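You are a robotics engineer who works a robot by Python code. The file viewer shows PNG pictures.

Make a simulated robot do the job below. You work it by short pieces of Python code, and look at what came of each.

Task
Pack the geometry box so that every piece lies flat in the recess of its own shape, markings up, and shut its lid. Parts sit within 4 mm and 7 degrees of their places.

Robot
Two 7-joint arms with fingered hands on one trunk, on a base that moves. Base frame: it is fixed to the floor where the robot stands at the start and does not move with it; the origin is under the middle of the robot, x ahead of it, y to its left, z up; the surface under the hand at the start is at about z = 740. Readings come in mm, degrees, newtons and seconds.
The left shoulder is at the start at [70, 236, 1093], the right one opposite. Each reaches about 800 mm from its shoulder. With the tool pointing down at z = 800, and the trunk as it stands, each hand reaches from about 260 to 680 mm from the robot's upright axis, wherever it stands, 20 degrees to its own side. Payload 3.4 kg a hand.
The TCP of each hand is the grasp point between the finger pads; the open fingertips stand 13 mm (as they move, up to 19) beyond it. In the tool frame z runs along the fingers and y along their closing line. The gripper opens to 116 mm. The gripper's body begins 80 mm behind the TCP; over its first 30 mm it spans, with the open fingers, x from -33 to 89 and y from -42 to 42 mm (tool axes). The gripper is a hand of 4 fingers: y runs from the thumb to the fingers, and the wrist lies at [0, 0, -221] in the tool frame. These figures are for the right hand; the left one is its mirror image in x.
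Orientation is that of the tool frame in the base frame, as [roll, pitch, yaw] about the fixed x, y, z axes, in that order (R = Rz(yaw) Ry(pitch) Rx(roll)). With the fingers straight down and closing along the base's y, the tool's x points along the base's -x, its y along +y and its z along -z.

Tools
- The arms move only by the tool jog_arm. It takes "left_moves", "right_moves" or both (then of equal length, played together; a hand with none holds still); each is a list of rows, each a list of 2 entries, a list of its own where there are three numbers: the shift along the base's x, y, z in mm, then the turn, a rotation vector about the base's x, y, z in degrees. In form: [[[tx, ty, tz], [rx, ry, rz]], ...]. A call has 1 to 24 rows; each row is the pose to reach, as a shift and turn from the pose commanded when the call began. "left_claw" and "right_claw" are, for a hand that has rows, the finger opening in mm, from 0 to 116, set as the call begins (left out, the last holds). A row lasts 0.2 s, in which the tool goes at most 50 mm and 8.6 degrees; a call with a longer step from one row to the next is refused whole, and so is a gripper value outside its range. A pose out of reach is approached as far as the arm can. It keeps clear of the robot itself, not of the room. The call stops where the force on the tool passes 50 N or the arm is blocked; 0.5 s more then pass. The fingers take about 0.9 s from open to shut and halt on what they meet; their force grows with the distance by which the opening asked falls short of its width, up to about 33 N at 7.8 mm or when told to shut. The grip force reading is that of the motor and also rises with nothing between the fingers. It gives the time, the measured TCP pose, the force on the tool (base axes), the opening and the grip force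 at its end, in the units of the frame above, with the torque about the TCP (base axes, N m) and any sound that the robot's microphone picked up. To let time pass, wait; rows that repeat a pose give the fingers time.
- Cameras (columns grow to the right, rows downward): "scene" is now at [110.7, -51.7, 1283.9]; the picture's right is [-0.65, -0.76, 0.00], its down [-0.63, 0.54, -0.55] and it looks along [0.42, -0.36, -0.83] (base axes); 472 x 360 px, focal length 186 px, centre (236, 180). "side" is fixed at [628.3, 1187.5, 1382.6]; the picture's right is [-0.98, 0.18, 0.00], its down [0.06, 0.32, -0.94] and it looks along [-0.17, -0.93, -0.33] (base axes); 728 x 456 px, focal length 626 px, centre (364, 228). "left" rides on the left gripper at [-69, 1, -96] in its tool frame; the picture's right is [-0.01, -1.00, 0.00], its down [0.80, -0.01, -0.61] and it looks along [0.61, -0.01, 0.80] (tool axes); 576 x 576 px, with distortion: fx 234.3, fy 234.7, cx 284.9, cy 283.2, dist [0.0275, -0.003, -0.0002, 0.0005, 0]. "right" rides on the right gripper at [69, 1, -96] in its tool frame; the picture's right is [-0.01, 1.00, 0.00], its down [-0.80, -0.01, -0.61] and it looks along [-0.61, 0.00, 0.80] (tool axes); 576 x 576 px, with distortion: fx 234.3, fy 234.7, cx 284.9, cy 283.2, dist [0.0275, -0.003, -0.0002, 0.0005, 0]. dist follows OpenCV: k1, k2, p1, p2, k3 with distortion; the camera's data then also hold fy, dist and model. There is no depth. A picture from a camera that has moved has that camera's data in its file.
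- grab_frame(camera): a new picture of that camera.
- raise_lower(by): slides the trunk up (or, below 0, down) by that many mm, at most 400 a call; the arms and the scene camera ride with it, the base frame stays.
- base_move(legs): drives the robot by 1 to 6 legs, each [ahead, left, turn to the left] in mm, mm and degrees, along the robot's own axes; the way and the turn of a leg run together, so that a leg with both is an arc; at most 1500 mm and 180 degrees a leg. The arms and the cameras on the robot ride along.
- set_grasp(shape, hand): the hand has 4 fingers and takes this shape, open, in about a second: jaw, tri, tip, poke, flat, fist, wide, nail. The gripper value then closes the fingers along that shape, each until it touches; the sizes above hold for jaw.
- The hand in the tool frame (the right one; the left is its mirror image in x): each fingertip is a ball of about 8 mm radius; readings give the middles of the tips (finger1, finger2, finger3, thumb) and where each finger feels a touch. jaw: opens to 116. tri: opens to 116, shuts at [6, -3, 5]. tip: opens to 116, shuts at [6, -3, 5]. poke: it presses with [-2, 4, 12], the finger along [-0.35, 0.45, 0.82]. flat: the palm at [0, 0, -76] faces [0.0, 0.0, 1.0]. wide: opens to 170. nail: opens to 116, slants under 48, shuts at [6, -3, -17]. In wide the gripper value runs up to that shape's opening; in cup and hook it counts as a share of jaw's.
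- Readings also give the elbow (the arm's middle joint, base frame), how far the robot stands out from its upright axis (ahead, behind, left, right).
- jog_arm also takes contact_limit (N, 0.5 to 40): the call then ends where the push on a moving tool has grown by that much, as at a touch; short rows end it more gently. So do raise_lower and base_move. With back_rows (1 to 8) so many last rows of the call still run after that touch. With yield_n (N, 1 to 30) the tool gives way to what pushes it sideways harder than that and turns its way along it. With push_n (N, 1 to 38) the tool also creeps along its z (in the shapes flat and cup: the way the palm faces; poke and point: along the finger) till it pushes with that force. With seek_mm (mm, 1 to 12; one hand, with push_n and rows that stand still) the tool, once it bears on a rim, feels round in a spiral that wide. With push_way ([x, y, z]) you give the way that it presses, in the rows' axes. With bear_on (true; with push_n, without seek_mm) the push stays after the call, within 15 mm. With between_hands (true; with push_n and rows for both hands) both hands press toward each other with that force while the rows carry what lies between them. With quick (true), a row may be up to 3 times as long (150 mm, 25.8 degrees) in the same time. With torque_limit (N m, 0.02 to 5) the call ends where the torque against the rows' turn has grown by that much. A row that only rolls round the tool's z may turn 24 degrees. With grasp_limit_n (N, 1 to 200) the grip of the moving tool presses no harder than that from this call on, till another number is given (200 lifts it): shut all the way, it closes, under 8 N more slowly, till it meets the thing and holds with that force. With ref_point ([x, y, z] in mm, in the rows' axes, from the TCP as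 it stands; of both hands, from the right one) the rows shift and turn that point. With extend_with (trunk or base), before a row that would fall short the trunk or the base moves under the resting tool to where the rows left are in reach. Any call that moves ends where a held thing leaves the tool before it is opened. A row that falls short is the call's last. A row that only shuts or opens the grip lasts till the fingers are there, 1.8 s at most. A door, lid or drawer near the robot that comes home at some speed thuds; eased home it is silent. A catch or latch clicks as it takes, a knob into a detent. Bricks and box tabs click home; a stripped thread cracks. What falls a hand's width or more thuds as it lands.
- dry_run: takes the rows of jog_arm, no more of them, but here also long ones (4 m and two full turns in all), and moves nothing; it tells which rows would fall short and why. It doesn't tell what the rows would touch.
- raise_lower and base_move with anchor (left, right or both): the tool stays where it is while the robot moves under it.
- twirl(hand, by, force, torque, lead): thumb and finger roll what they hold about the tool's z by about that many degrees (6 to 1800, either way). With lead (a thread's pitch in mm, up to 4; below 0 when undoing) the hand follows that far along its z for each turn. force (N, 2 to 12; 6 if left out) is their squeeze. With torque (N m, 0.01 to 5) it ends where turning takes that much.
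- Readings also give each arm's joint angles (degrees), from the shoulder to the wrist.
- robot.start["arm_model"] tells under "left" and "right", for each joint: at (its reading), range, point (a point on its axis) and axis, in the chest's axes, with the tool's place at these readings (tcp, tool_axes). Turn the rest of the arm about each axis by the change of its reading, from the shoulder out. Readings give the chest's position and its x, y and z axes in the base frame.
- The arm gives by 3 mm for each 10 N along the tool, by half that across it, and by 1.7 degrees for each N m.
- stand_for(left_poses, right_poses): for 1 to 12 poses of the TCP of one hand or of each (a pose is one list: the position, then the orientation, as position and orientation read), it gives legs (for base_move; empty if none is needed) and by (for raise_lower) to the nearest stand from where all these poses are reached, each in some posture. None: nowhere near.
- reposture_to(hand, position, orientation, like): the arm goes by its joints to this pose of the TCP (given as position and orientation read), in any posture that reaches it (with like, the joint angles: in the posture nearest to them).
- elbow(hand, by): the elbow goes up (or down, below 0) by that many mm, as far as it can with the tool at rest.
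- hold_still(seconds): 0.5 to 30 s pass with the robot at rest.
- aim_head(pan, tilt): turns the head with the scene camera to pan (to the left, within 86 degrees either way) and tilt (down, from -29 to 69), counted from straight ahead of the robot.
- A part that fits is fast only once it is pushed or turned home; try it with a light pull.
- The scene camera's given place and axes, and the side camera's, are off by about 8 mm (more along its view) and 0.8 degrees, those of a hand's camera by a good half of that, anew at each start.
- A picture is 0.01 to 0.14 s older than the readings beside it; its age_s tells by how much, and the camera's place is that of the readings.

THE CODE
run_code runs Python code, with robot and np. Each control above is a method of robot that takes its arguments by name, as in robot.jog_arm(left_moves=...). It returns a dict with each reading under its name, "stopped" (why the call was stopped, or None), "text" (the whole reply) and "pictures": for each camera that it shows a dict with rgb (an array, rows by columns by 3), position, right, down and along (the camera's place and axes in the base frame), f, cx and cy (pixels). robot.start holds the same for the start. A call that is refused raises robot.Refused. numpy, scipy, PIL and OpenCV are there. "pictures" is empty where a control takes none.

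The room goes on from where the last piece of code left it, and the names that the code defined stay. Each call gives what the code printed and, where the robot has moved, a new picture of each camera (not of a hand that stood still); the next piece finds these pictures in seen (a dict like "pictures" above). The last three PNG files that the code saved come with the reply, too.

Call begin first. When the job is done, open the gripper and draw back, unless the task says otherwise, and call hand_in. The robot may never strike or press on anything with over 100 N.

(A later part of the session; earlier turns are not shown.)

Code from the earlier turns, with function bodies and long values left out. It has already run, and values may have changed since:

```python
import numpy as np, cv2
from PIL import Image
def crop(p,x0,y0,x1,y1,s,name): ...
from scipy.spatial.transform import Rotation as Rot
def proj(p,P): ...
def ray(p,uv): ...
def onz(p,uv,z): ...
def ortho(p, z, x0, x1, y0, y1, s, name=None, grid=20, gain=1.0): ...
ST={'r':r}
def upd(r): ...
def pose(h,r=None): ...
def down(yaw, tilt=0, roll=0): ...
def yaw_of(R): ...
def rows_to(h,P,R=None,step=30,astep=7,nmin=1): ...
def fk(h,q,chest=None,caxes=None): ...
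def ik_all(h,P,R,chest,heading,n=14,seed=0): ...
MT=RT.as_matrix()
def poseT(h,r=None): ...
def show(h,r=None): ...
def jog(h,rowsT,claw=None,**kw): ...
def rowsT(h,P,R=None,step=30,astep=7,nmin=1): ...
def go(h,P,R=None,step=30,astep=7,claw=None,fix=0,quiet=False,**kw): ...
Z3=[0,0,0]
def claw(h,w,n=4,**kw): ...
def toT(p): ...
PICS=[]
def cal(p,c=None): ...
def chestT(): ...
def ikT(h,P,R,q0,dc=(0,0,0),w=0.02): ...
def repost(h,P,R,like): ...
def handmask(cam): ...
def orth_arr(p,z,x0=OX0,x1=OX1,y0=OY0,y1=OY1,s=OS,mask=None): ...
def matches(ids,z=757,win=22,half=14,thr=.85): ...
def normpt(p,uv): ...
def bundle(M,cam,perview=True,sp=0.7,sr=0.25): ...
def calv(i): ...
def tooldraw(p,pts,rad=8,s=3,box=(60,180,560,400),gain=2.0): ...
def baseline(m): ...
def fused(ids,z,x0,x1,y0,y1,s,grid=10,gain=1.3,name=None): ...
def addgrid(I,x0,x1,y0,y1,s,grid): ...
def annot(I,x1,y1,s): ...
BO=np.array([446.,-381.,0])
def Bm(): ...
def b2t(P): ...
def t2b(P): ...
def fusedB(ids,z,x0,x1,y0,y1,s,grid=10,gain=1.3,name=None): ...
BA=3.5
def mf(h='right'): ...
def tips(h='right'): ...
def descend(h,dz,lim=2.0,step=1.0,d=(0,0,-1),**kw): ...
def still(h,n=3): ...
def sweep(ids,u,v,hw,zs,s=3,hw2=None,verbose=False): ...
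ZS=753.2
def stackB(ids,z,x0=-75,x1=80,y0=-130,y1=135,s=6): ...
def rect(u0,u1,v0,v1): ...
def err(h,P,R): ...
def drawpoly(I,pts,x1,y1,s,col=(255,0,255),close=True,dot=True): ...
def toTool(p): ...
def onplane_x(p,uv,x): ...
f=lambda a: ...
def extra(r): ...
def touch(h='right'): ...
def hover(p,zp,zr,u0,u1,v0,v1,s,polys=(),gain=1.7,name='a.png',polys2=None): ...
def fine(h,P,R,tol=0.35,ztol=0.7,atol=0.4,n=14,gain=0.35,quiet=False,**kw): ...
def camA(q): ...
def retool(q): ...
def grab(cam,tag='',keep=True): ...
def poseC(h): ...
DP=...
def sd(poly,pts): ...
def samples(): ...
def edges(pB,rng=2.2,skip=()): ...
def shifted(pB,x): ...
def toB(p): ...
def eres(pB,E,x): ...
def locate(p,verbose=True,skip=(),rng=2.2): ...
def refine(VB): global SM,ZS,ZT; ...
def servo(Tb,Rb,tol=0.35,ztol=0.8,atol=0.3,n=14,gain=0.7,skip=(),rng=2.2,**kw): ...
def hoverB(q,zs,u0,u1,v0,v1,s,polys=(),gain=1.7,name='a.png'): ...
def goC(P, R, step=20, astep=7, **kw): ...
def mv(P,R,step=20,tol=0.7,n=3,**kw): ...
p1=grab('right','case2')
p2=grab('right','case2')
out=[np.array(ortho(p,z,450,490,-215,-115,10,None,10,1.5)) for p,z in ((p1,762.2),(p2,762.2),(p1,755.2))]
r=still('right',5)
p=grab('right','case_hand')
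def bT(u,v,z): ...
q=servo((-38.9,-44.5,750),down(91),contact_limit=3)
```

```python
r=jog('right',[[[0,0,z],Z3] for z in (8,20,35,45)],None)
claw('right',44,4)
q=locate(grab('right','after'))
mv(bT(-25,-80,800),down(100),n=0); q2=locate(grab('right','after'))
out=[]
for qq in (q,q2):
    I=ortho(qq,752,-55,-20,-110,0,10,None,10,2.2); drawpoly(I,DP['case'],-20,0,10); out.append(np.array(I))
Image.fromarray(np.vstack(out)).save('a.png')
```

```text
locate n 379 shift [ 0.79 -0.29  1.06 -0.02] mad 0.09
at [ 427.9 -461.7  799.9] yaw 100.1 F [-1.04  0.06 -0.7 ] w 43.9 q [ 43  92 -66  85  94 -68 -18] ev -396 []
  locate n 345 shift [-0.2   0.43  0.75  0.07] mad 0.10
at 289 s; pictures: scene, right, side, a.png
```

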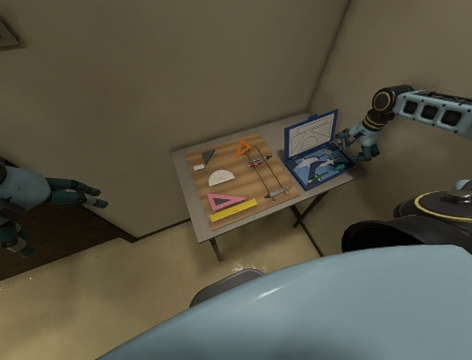

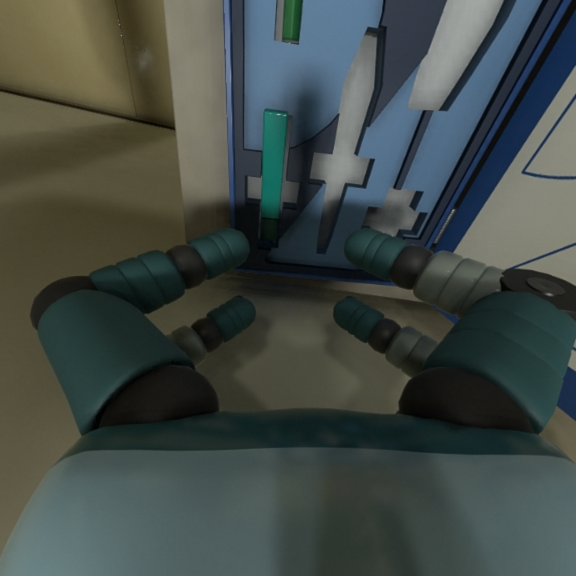

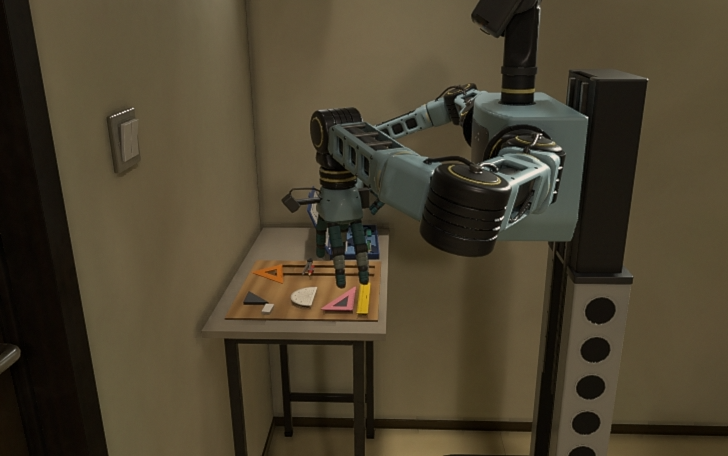

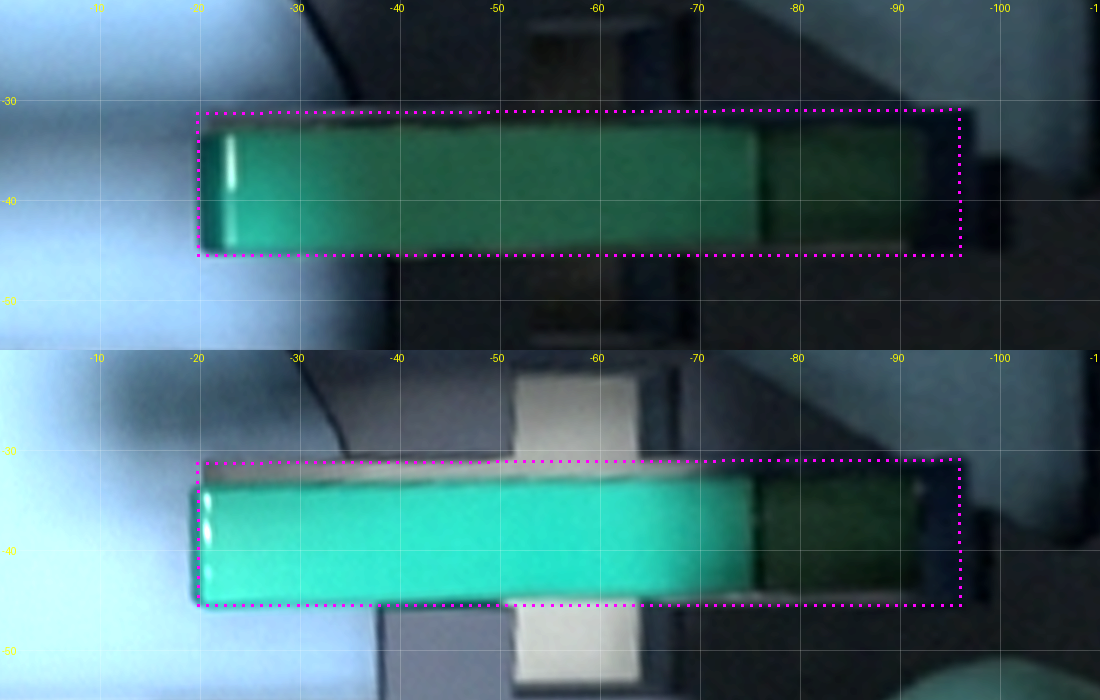

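```python
claw('right',2,4,grasp_limit_n=5)
mv(bT(-39,13,790),down(90+BA),n=0)
mv(bT(-39,13,754),down(90+BA),n=0,step=10)
q=servo((-39,12,746.8),down(90),tol=.7,ztol=.6,n=6,contact_limit=2.5); print(touch(),tips().tolist())
Rz=Rot.from_euler('z',BA,degrees=True)
def pushB(d,n=8,lim=3):
    d=Rz.apply(np.array(d,float)); r=jog('right',[[d*(i+1)/n,Z3] for i in range(n)],None,contact_limit=lim); print('push F',mf(),touch()); return r
pushB((0,-8.5,0))
q=locate(grab('right','push')); print(q['tcp'].round(1))
r=jog('right',[[[0,0,z],Z3] for z in (8,20,35,45)],None)
mv(bT(-38,-45,795),down(90+BA),n=0,claw=44); q=locate(grab('right','after'))
mv(bT(-25,-75,800),down(100),n=0); q2=locate(grab('right','after'))
out=[]
for qq in (q,q2):
    I=ortho(qq,752,-55,-20,-110,0,10,None,10,1.8); drawpoly(I,DP['case'],-20,0,10); out.append(np.array(I))
Image.fromarray(np.vstack(out)).save('a.png')
```

```text
at [ 405.3 -368.   792.5] yaw 93.4 F [ 0.32  0.39 -0.2 ] w 0.2 q [ 40  97 -67 107  87 -64   9] ev -396 []
at [ 407.9 -371.2  753.4] yaw 93.4 F [ 0.53 -0.49 -0.3 ] w 0.2 q [ 38  93 -69 102  85 -59   9] ev -396 []
  servo 4 [[-1.7, -0.2, -6.5, 0.1], [-0.3, -0.4, -2.5, 0.1], [-0.8, 0.4, -0.9, 0.1], [-0.5, 0.5, 0.2, 0.1]] shift [0.42 0.09 0.35 0.09]
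[] [[19.9, 8.3, -16.8], [-19.0, 6.1, -17.5], [-18.9, -6.2, -17.5], [18.9, -4.3, -18.0]]
push F [-0.37 -0.19 -0.3 ] []
  locate n 154 shift [0.15 0.84 0.76 0.05] mad 0.11
[-38.8   2.1 745.8]
at [ 411.  -428.4  793.8] yaw 93.8 F [ 0.07 -0.7  -0.2 ] w 44.0 q [ 40  96 -66  95  93 -64  -4] ev -395 []
  locate n 415 shift [0.9  0.45 0.62 0.04] mad 0.11
at [ 425.1 -456.9  802.4] yaw 99.8 F [ 0.3   0.48 -0.1 ] w 43.8 q [ 41  93 -63  86  94 -68 -17] ev -395 []
  locate n 380 shift [ 1.07  0.75  0.1  -0.01] mad 0.11
at 303 s; pictures: scene, right, side, a.png
```

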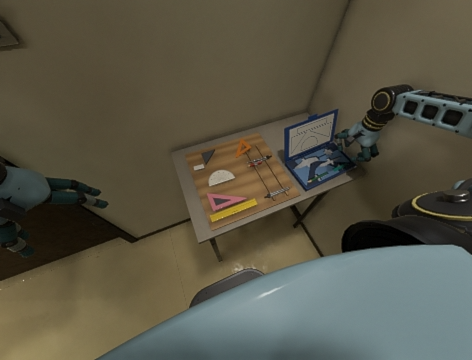

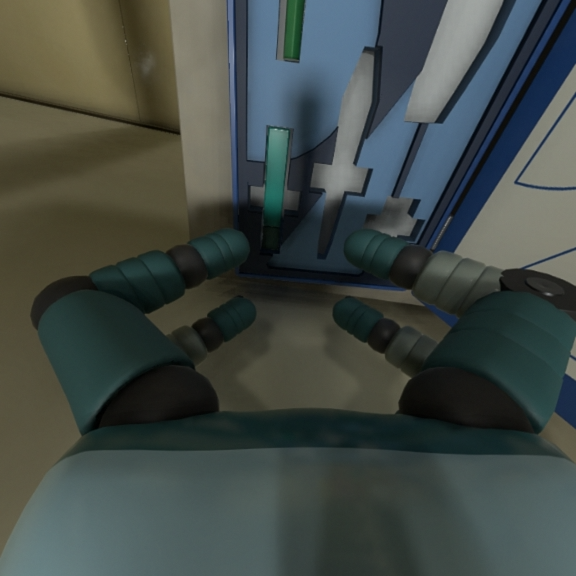

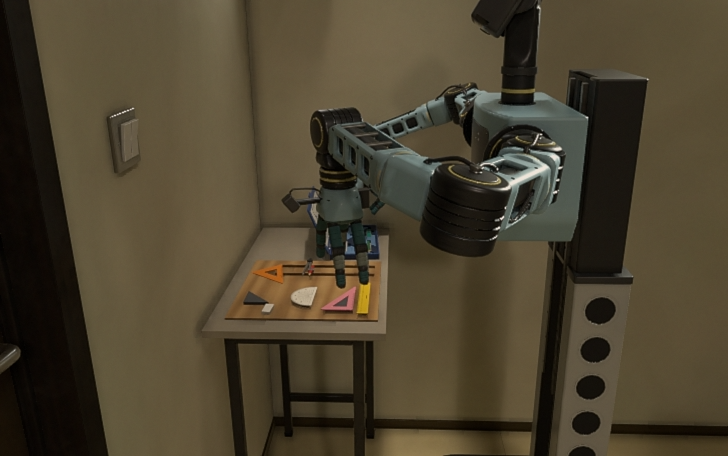

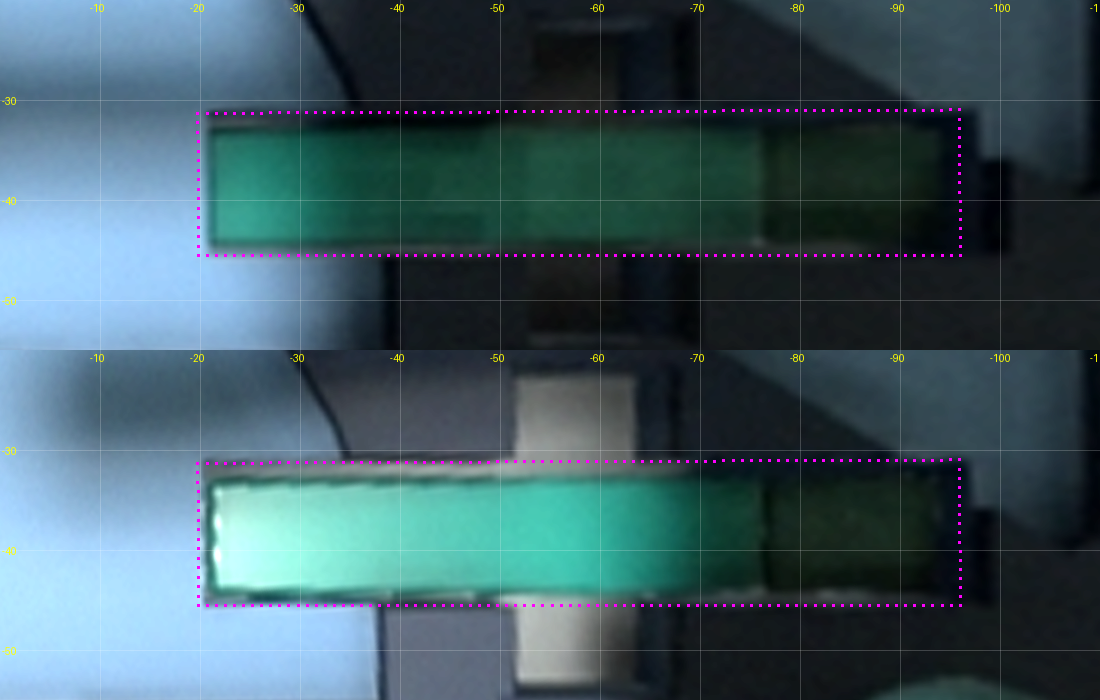

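```python
mv((420,-380,840),down(90),n=0)
mv((430,-230,840),down(90),n=0)
r=upd(robot.set_grasp(shape='jaw',hand='right'))
RV=[]
for P,yw in [((404,-235,800),90),((404,-170,790),90),((440,-165,795),180),((500,-165,800),180),((550,-165,795),180),((552,-170,790),90),((552,-235,800),90),((552,-130,800),235),((552,-150,790),268)]:
    mv(P,down(yw),n=0); RV.append(grab('right','rails')['id'])
print(RV)
zs=np.arange(750,766,.25)
for nm,u,v,h1,h2 in [('div head',403.5,-128,9,9),('div handle',404,-113,5,4),('div legs',404.5,-165,7,12),('div tips',405,-209,6,7),('cmp head',555,-203,9,9),('cmp handle',555,-218,5,5),('cmp leg',556,-180,9,5),('cmp clamp',544,-146,8,6),('cmp pencil tip',544,-116,5,8),('cmp needle',561,-119,4,6)]:
    print(nm,sweep(RV,u,v,h1,zs,s=5,hw2=h2))
```

```text
at [ 420.1 -380.5  839.6] yaw 90.0 F [-0.17 -0.56  0.  ] w 43.8 q [ 42  99 -60 106  90 -71  10] ev -395 []
at [ 431.3 -228.1  842.3] yaw 89.8 F [0.  0.  0.7] w 43.8 q [ 43  84 -55 123  80 -82  38] ev -393 []
at [ 403.9 -235.8  798.1] yaw 90.1 F [ 0.33 -0.54  0.2 ] w 115.4 q [ 36  88 -60 125  75 -71  39] ev -393 []
at [ 402.6 -169.1  790.6] yaw 90.0 F [-0.46 -0.21  0.6 ] w 115.4 q [ 41  77 -64 128  68 -79  51] ev -381 []
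at [ 442.7 -164.8  794.6] yaw -180.0 F [ 0.29 -0.34 -1.3 ] w 115.4 q [ 49  71 -68 120  70 -81 -41] ev -371 []
at [ 499.1 -166.3  798.6] yaw 180.0 F [-0.12  0.07 -0.6 ] w 115.4 q [ 53  63 -67 108  71 -85 -47] ev -352 []
at [ 549.  -165.1  797.8] yaw 180.0 F [0.34 0.29 0.  ] w 115.4 q [ 56  54 -66  94  70 -86 -53] ev -328 []
at [ 551.8 -170.7  788. ] yaw 90.2 F [-0.09  0.39 -0.1 ] w 115.4 q [ 51  52 -60  92  67 -88  34] ev -321 []
at [ 553.2 -235.4  800. ] yaw 89.8 F [-0.55  0.59 -0.5 ] w 115.4 q [ 51  59 -59  89  71 -86  26] ev -345 []
at [ 552.1 -127.8  801.3] yaw -125.2 F [0.75 0.28 0.2 ] w 115.4 q [  60   49  -71   94   71  -87 -103] ev -311 []
at [ 552.3 -151.9  789.5] yaw -91.9 F [ 0.73 -0.03 -0.2 ] w 115.4 q [  60   52  -72   93   72  -84 -139] ev -321 []
[81, 82, 83, 84, 85, 86, 87, 88, 89]
div head (752.5, 0.72, [82, 83])
div handle (765.75, 0.7, [82, 83])
div legs (765.75, 0.7, [81, 82, 83])
div tips (765.75, 0.7, [81, 82, 83])
cmp head (759.0, 0.64, [84, 85, 86, 87, 88, 89])
cmp handle (757.25, 0.68, [84, 85, 86, 87, 88, 89])
cmp leg (758.75, 0.72, [84, 85, 86, 87, 88, 89])
cmp clamp (762.0, 0.71, [84, 85, 86, 88, 89])
cmp pencil tip (760.25, 0.63, [84, 85, 86, 88, 89])
cmp needle (758.5, 0.62, [84, 85, 86, 88, 89])
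at 327 s; pictures: scene, right, side
```

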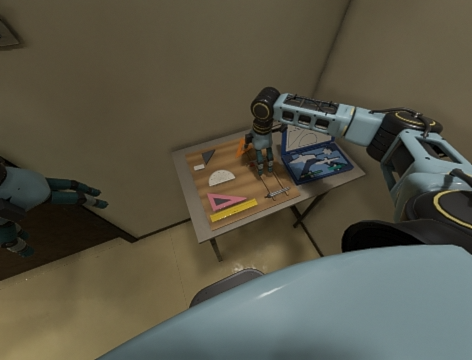

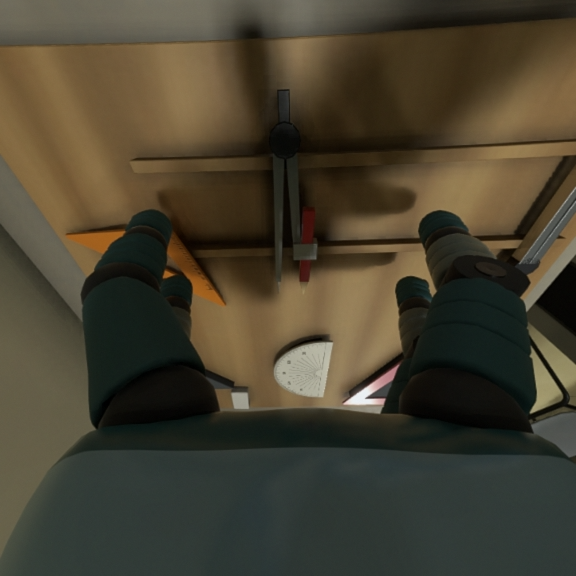

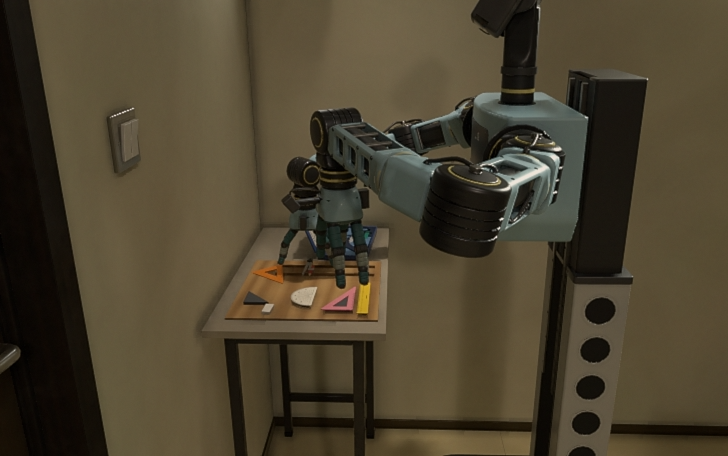

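```python
out=[np.array(ortho(cal(PICS[i]),758,390,420,-230,-100,9,None,10,1.3)) for i in (81,82,83,89)]
Image.fromarray(np.vstack(out)).save('a.png')
out=[np.array(ortho(cal(PICS[i]),759,533,570,-230,-100,9,None,10,1.5)) for i in (84,85,86,89)]
Image.fromarray(np.vstack(out)).save('b.png')
```

```text
at 327 s; pictures: a.png, b.png
```

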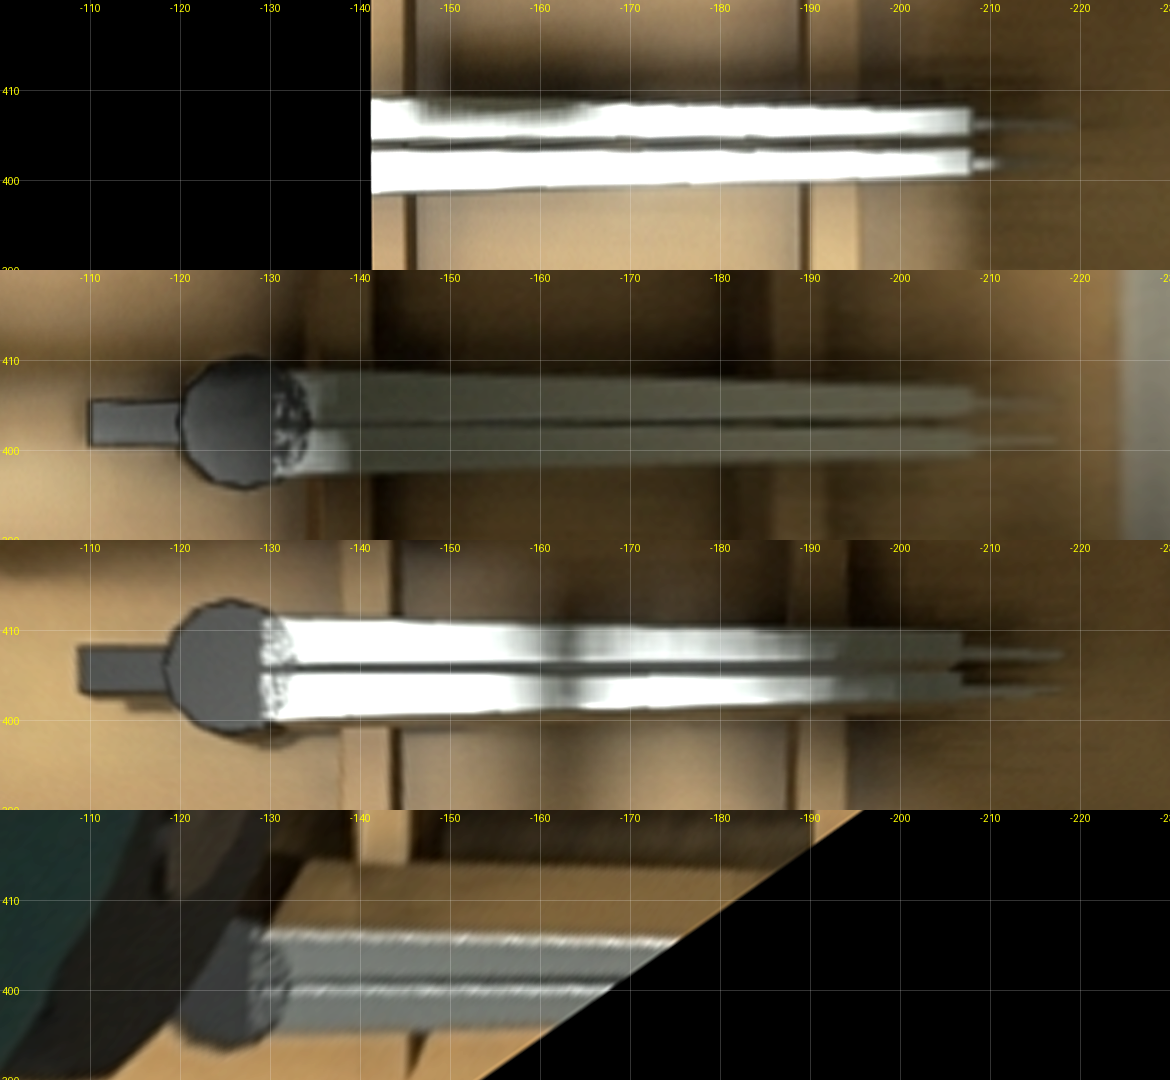

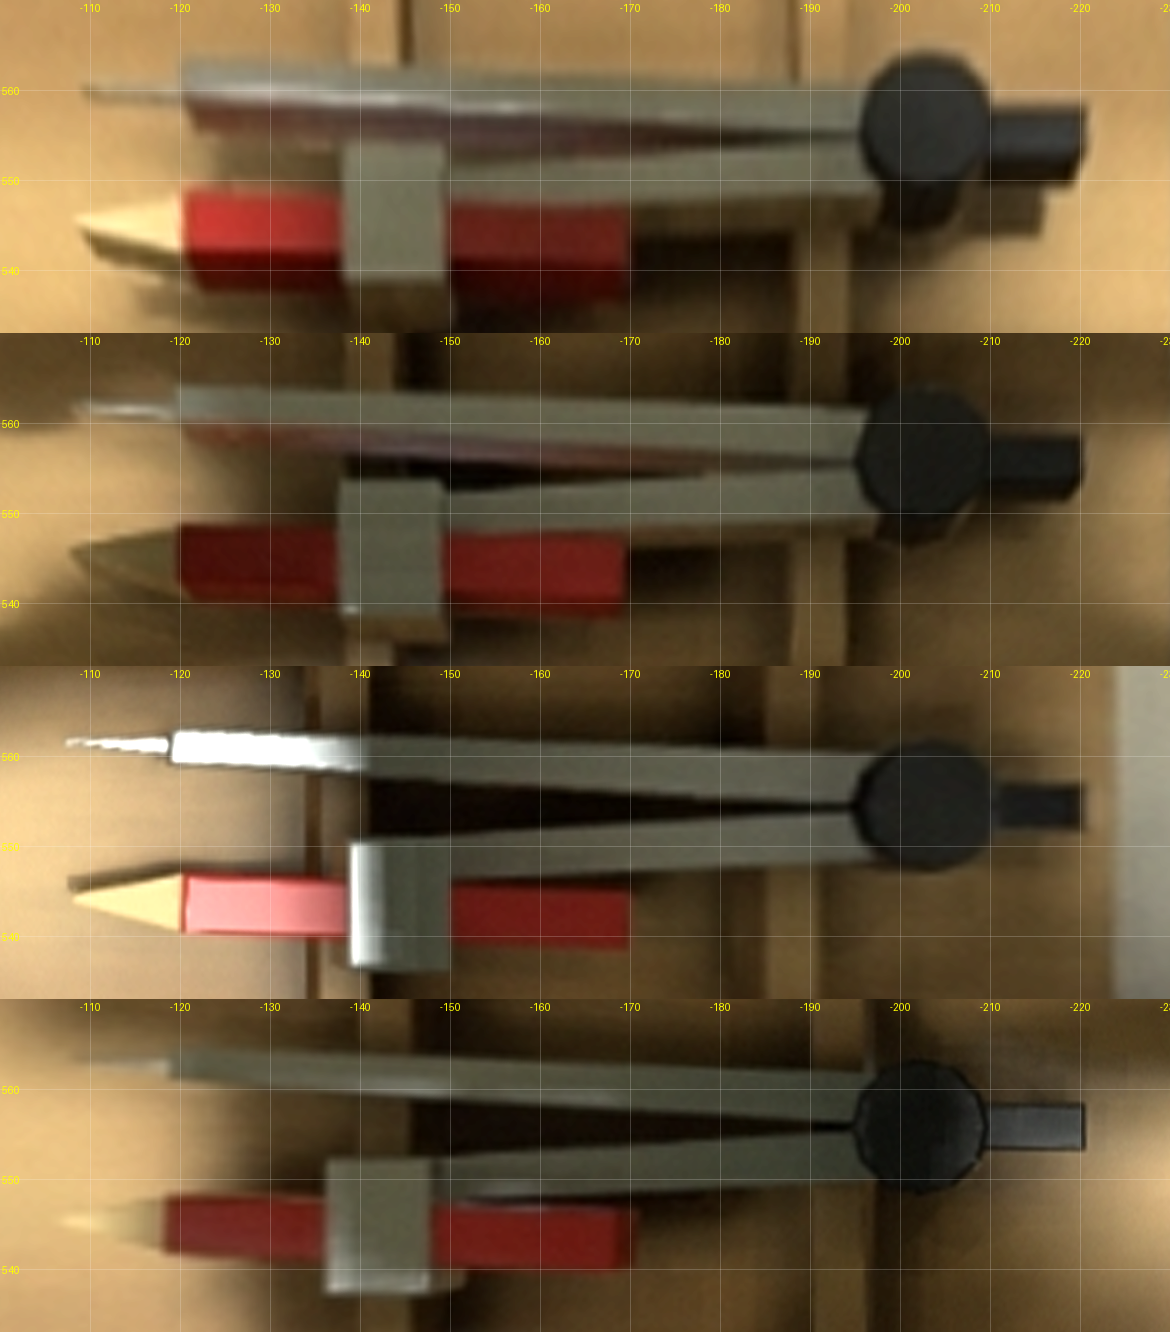

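```python
def gs(): 
    r=ST['r']; print('w',r['right_gripper_width'],'gf',r['right_gripper_force'],'F',mf(),touch(),tips().tolist())
mv((480,-150,830),down(180),n=0,claw=30)
mv((404,-146,815),down(89.9),n=0)
mv((403.8,-146,778),down(89.9),step=10)
p=grab('right','div_pre'); a=ortho(p,761,385,423,-225,-100,9,None,10,1.3)
mv((403.8,-146,763.6),down(89.9),step=4,contact_limit=2.5,tol=.6)
r=claw('right',0,1,grasp_limit_n=6); gs()
r=still('right',3); gs()
p=grab('right','div_grip'); b=ortho(p,761,385,423,-225,-100,9,None,10,1.3)
Image.fromarray(np.vstack([np.array(a),np.array(b)])).save('a.png')
```

```text
at [ 481.4 -148.4  828.1] yaw -179.9 F [ 0.02 -0.1  -0.4 ] w 28.4 q [ 54  64 -65 115  72 -89 -42] ev -355 []
at [ 401.5 -148.3  816.5] yaw 89.8 F [-0.1  -0.44  0.1 ] w 28.4 q [ 44  75 -63 132  70 -84  55] ev -378 []
at [ 404.5 -146.3  777.5] yaw 89.9 F [0.39 0.09 0.4 ] w 28.4 q [ 41  72 -66 128  65 -80  55] ev -372 []
at [ 401.8 -146.6  761.6] yaw 89.9 F [ 0.08  0.12 -0.11] w 28.4 q [ 39  72 -67 126  62 -78  55] ev -371 []
w 7.0 gf 5.6 F [ 0.   -0.09  0.12] ['right_touch: [[18.7, 9.1, 5.3], [-18.2, 5.3, 5.2], [-18.9, -5.1, 4.5], [20.1, -6.0, 4.0]]'] [[18.6, 15.2, 5.0], [-18.8, 10.7, 4.5], [-19.5, -10.3, 3.6], [19.5, -10.7, 4.8]]
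w 7.3 gf 6.6 F [ 0.42 -0.15 -0.24] ['right_touch: [[18.8, 8.4, 4.8], [-17.6, 4.2, 3.8], [-18.8, -4.9, 3.9], [20.3, -5.8, 5.5]]'] [[18.6, 15.2, 5.0], [-18.8, 10.7, 4.5], [-19.5, -10.3, 3.6], [19.5, -10.7, 4.8]]
at 340 s; pictures: scene, right, side, a.png
```

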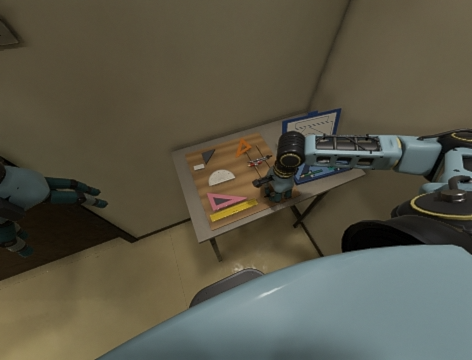

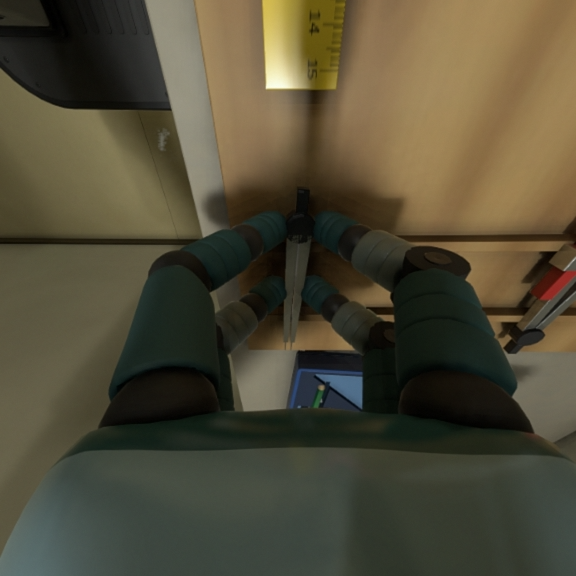

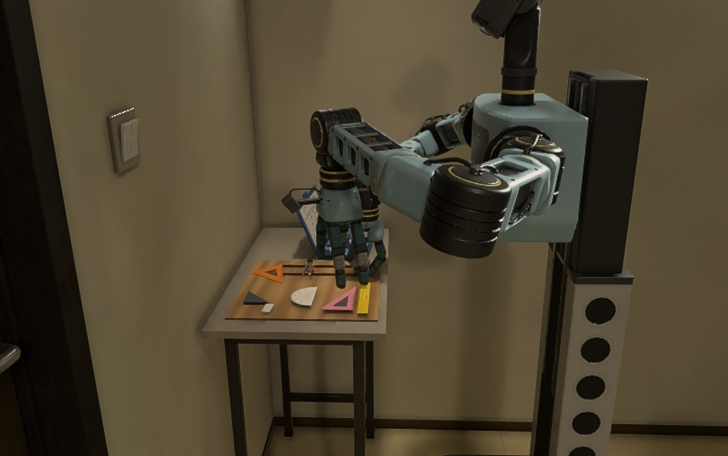

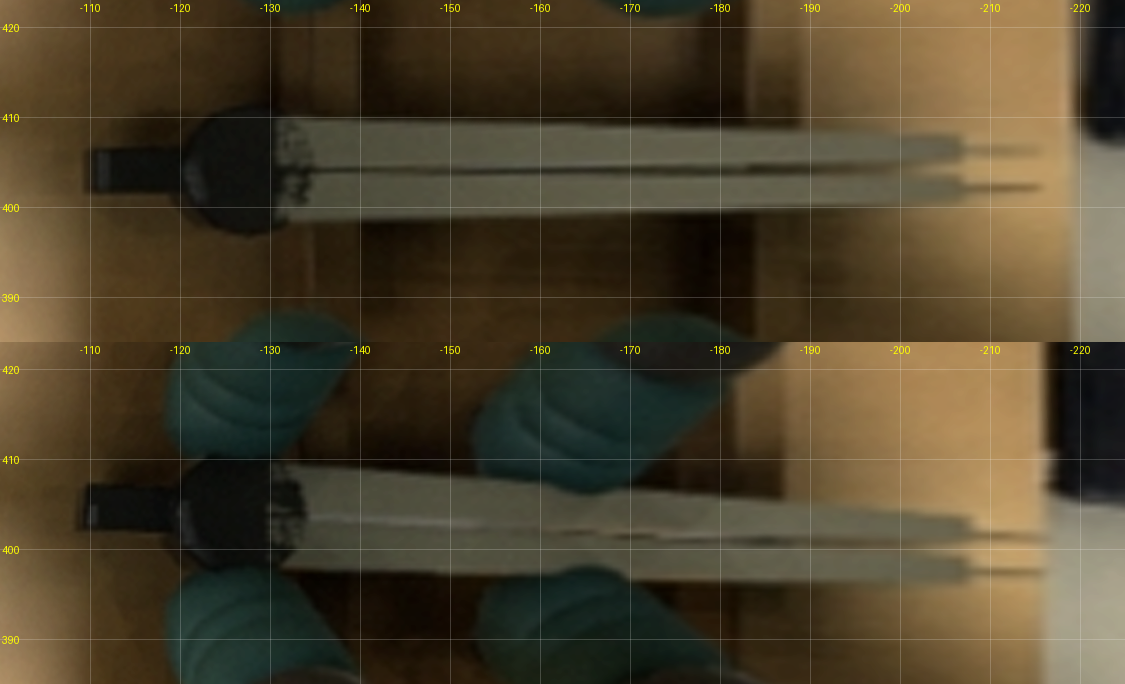

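```python
r=jog('right',[[[0,0,z],Z3] for z in (3,8,16,26,36)]); gs()
p=grab('right','div_hand')
ortho(toTool(p),-0.6,-20,20,-85,45,10,'a.png',10,1.6);
```

```text
w 7.3 gf 6.2 F [ 0.63 -0.05 -1.1 ] ['right_touch: [[19.1, 8.2, 5.8], [-17.2, 4.9, 3.4], [-19.2, -5.5, 4.1], [19.9, -6.0, 5.3]]'] [[18.6, 15.2, 5.0], [-18.8, 10.8, 3.3], [-19.5, -10.3, 3.6], [19.5, -10.7, 4.8]]
at 342 s; pictures: scene, right, side, a.png
```

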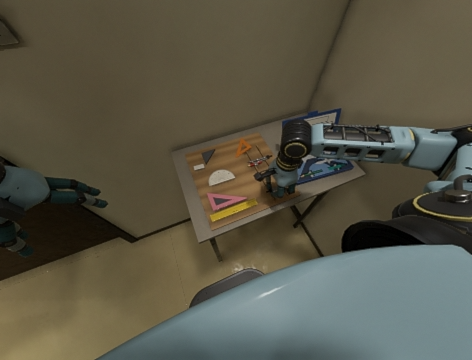

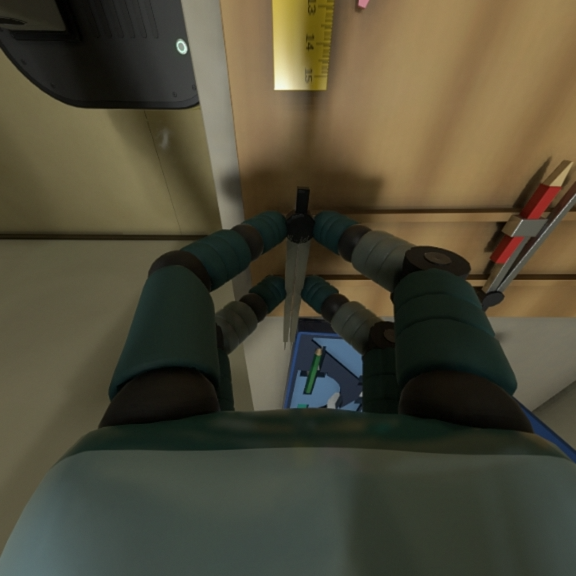

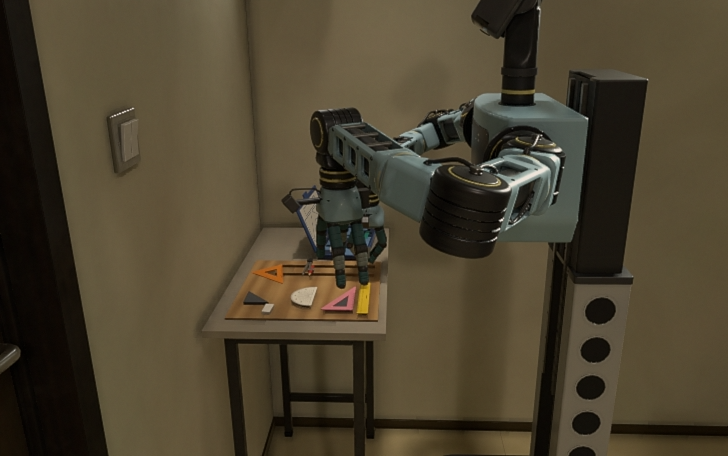

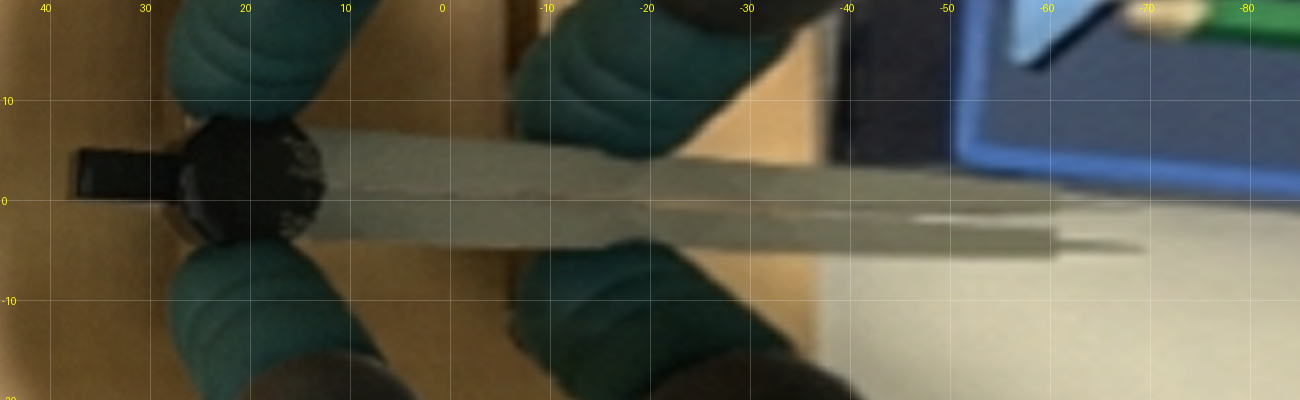

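```python
def tcp_for(cu,cv,yaw,x,y):
    a=np.radians(yaw); X=np.array([np.cos(a),np.sin(a)]); Y=np.array([np.sin(a),-np.cos(a)])
    return np.array([cu,cv])-x*X-y*Y
t=tcp_for(-0.45,-42.0,92.9,-17.4,0); print(t)
mv(bT(t[0],t[1],805),down(92.9+BA),n=0)
mv(bT(t[0],t[1],775),down(92.9+BA),n=0,step=10)
q=servo((t[0],t[1],772.3),down(92.9),atol=.25); gs()
hoverB(q,[q['tcp'][2]-0.6,ZS],-17,17,-105,20,10,[DP['divider']],gain=2)
```

```text
[ -1.33031716 -24.62228318]
at [ 447.2 -405.6  804.5] yaw 96.6 F [ 0.27  0.58 -0.6 ] w 7.0 q [ 40  90 -59  93  89 -70  -3] ev -399 ['right_touch: [[19.0, 9.3, 5.1], [-17.9, 4.6, 4.7], [-19.8, -4.1, 4.4], [19.9, -4.5, 4.3]]']
at [ 443.7 -404.9  775.5] yaw 96.6 F [-0.6   0.37 -0.3 ] w 7.0 q [ 38  88 -61  91  88 -67  -3] ev -393 ['right_touch: [[19.1, 8.5, 5.1], [-17.7, 5.1, 4.8], [-18.6, -5.8, 4.2], [20.3, -5.2, 5.2]]']
  servo 14 [[-0.6, 0.9, -1.7, 0.2], [0.5, -1.5, 0.4, -0.1], [0.2, -0.9, 0.7, 0.1], [0.5, 0.6, 0.2, 0.1], [-0.5, 2.1, -0.7, 0.3]] shift [-1.14 -2.64  2.1  -0.01]
w 7.1 gf 5.8 F [ 0.69 -0.12 -0.46] ['right_touch: [[19.2, 9.7, 4.7], [-18.0, 4.8, 4.4], [-18.9, -5.1, 4.7], [19.5, -4.5, 4.5]]'] [[18.6, 15.2, 5.0], [-19.3, 11.2, 5.9], [-19.0, -11.2, 4.9], [19.5, -10.7, 4.8]]
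at 356 s; pictures: scene, right, side, a.png
```

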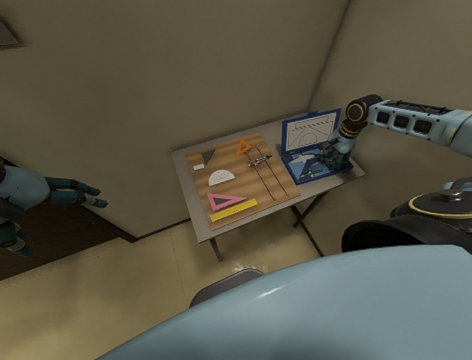

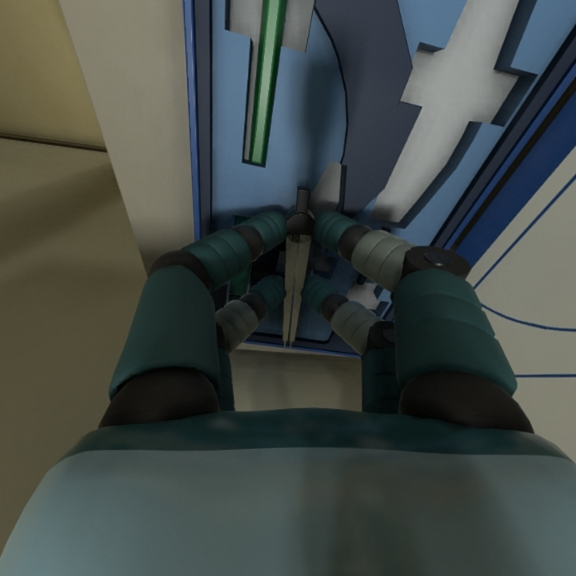

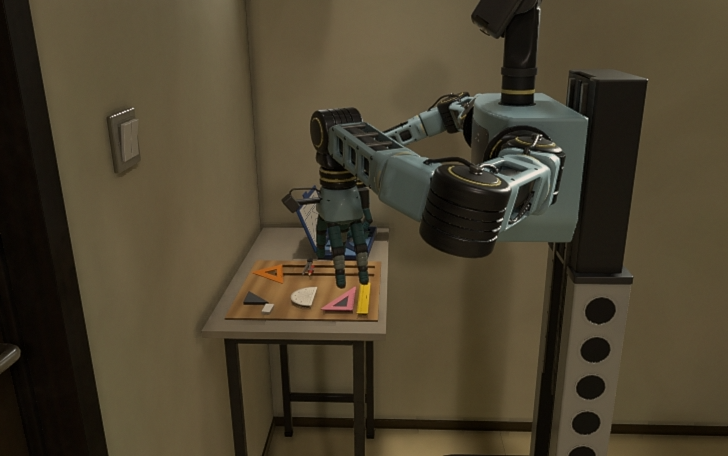

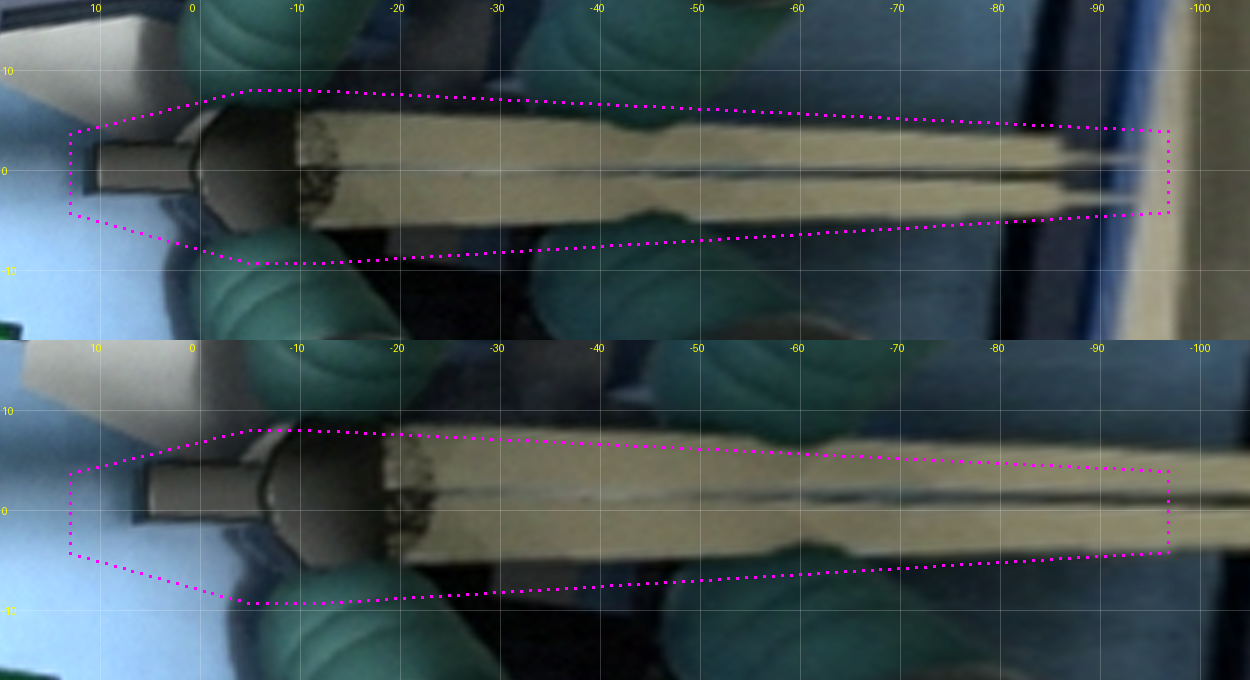

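```python
r=jog('right',[[[-5*k,8*k,14*k],Z3] for k in (1,2,3,4,5)]+[[[-25,40,70],Z3]]); gs()
p=grab('right','box_moved')
ortho(p,ZS,360,560,-520,-230,4.5,'a.png',10,1.6);
print([ (q['id'],q['tag']) for q in PICS[-3:]])
```

```text
w 7.0 gf 5.3 F [ 1.04 -0.06 -1.1 ] ['right_touch: [[19.5, 9.1, 4.5], [-18.4, 5.2, 5.0], [-19.5, -4.8, 5.3], [20.0, -5.0, 4.7]]'] [[18.6, 15.2, 5.0], [-19.3, 11.2, 5.9], [-19.0, -11.2, 4.9], [19.5, -10.7, 4.8]]
[(105, 'servo'), (106, 'servo'), (107, 'box_moved')]
at 357 s; pictures: scene, right, side, a.png
```

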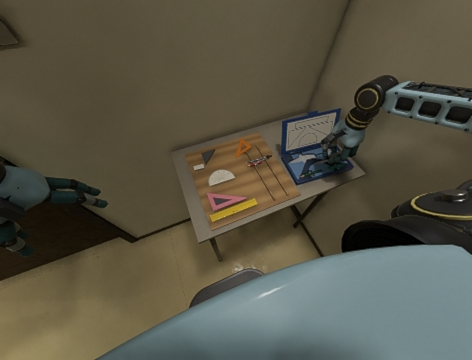

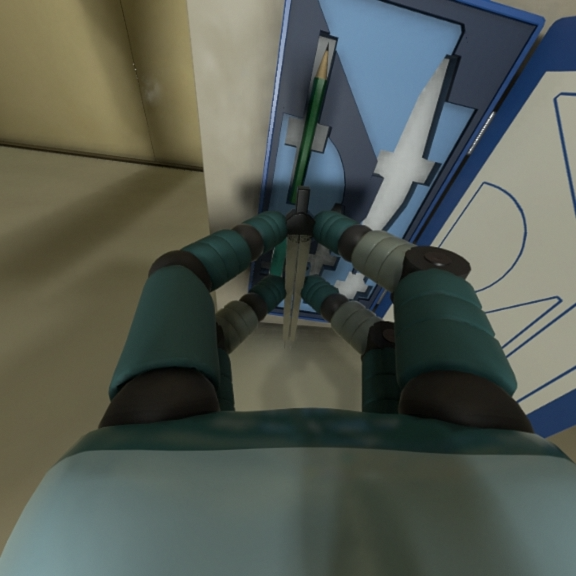

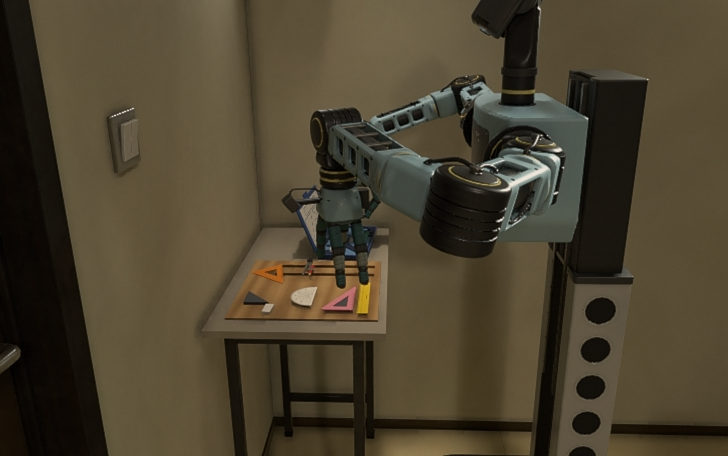

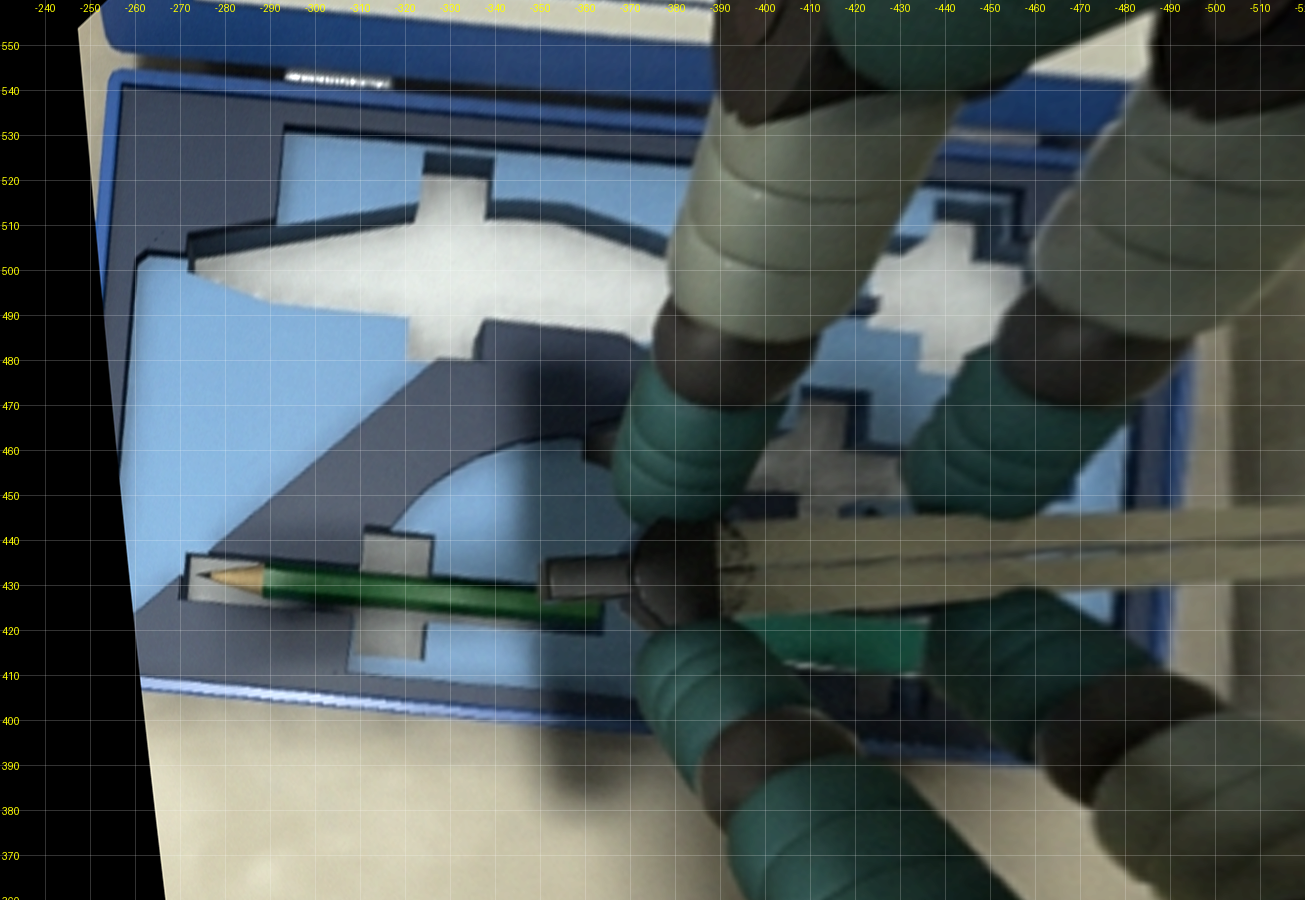

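```python
BOX0=(BA,BO.copy())
Pb=np.array([[-32.5,98.5],[61.8,84.8],[61,38],[17.2,-50]]); Pt=np.array([[437,-271.5],[530.5,-293.5],[524.8,-339.8],[473,-423.2]])
def fit2d(Pb,Pt):
    a=Pb-Pb.mean(0); b=Pt-Pt.mean(0); th=np.arctan2((a[:,0]*b[:,1]-a[:,1]*b[:,0]).sum(),(a*b).sum())
    R=np.array([[np.cos(th),-np.sin(th)],[np.sin(th),np.cos(th)]]); return np.degrees(th),Pt.mean(0)-R@Pb.mean(0)
BA,o=fit2d(Pb,Pt); BO=np.r_[o,0]; print(BA,BO)
def rebox(ids):
    global BA,BO,Rz
    A=[];O=[]
    for i in ids:
        p=cal(PICS[i]); q=locate(p); x=q['shift']; a=BA-x[3]
        A.append(a); O.append(p['position'][:2]-(Rot.from_euler('z',a,degrees=True).apply(q['position']))[:2])
    BA=float(np.mean(A)); BO=np.r_[np.mean(O,0),0]; Rz=Rot.from_euler('z',BA,degrees=True); print('box',round(BA,2),BO.round(2))
rebox([107]); rebox([107,106,104,102,100])
# hand outline for clearance checks against lid and wall
def handpts(w=30,nail=False):
    k=max(62,w/2+20) if not nail else 72
    P=[[x,y,z] for x in (-30,30) for y,z in ((w/2+16,13),(-w/2-16,13),(k,-35),(-k,-35),(k,-55),(-k,-55),(45,-85),(-45,-85),(45,-130),(-45,-130))]
    P+=[[x,y,z] for x in (55,92) for y in (-25,25) for z in (-80,-125)]+[[-55,y,z] for y in (-25,25) for z in (-90,-130)]
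    return np.array(P,float)
ortho(toB(cal(PICS[107])),ZS,-70,120,-130,135,4,'a.png',10,1.6);
```

```text
-5.273470792532189 [ 460.62772633 -372.17366848    0.        ]
  locate n 373 shift [ 0.07  0.23 -0.72 -0.07] mad 0.09
box -5.2 [ 460.63 -372.33    0.  ]
  locate n 374 shift [ 0.    0.   -0.71 -0.  ] mad 0.09
  locate n 265 shift [-0.49  0.12  0.33  0.09] mad 0.14
  locate n 274 shift [ 0.37  0.07 -0.12  0.04] mad 0.15
  locate n 259 shift [ 0.29  0.67 -0.22  0.05] mad 0.14
  locate n 287 shift [ 0.25  0.23 -0.8   0.13] mad 0.14
box -5.26 [ 460.49 -372.57    0.  ]
at 357 s; pictures: a.png
```

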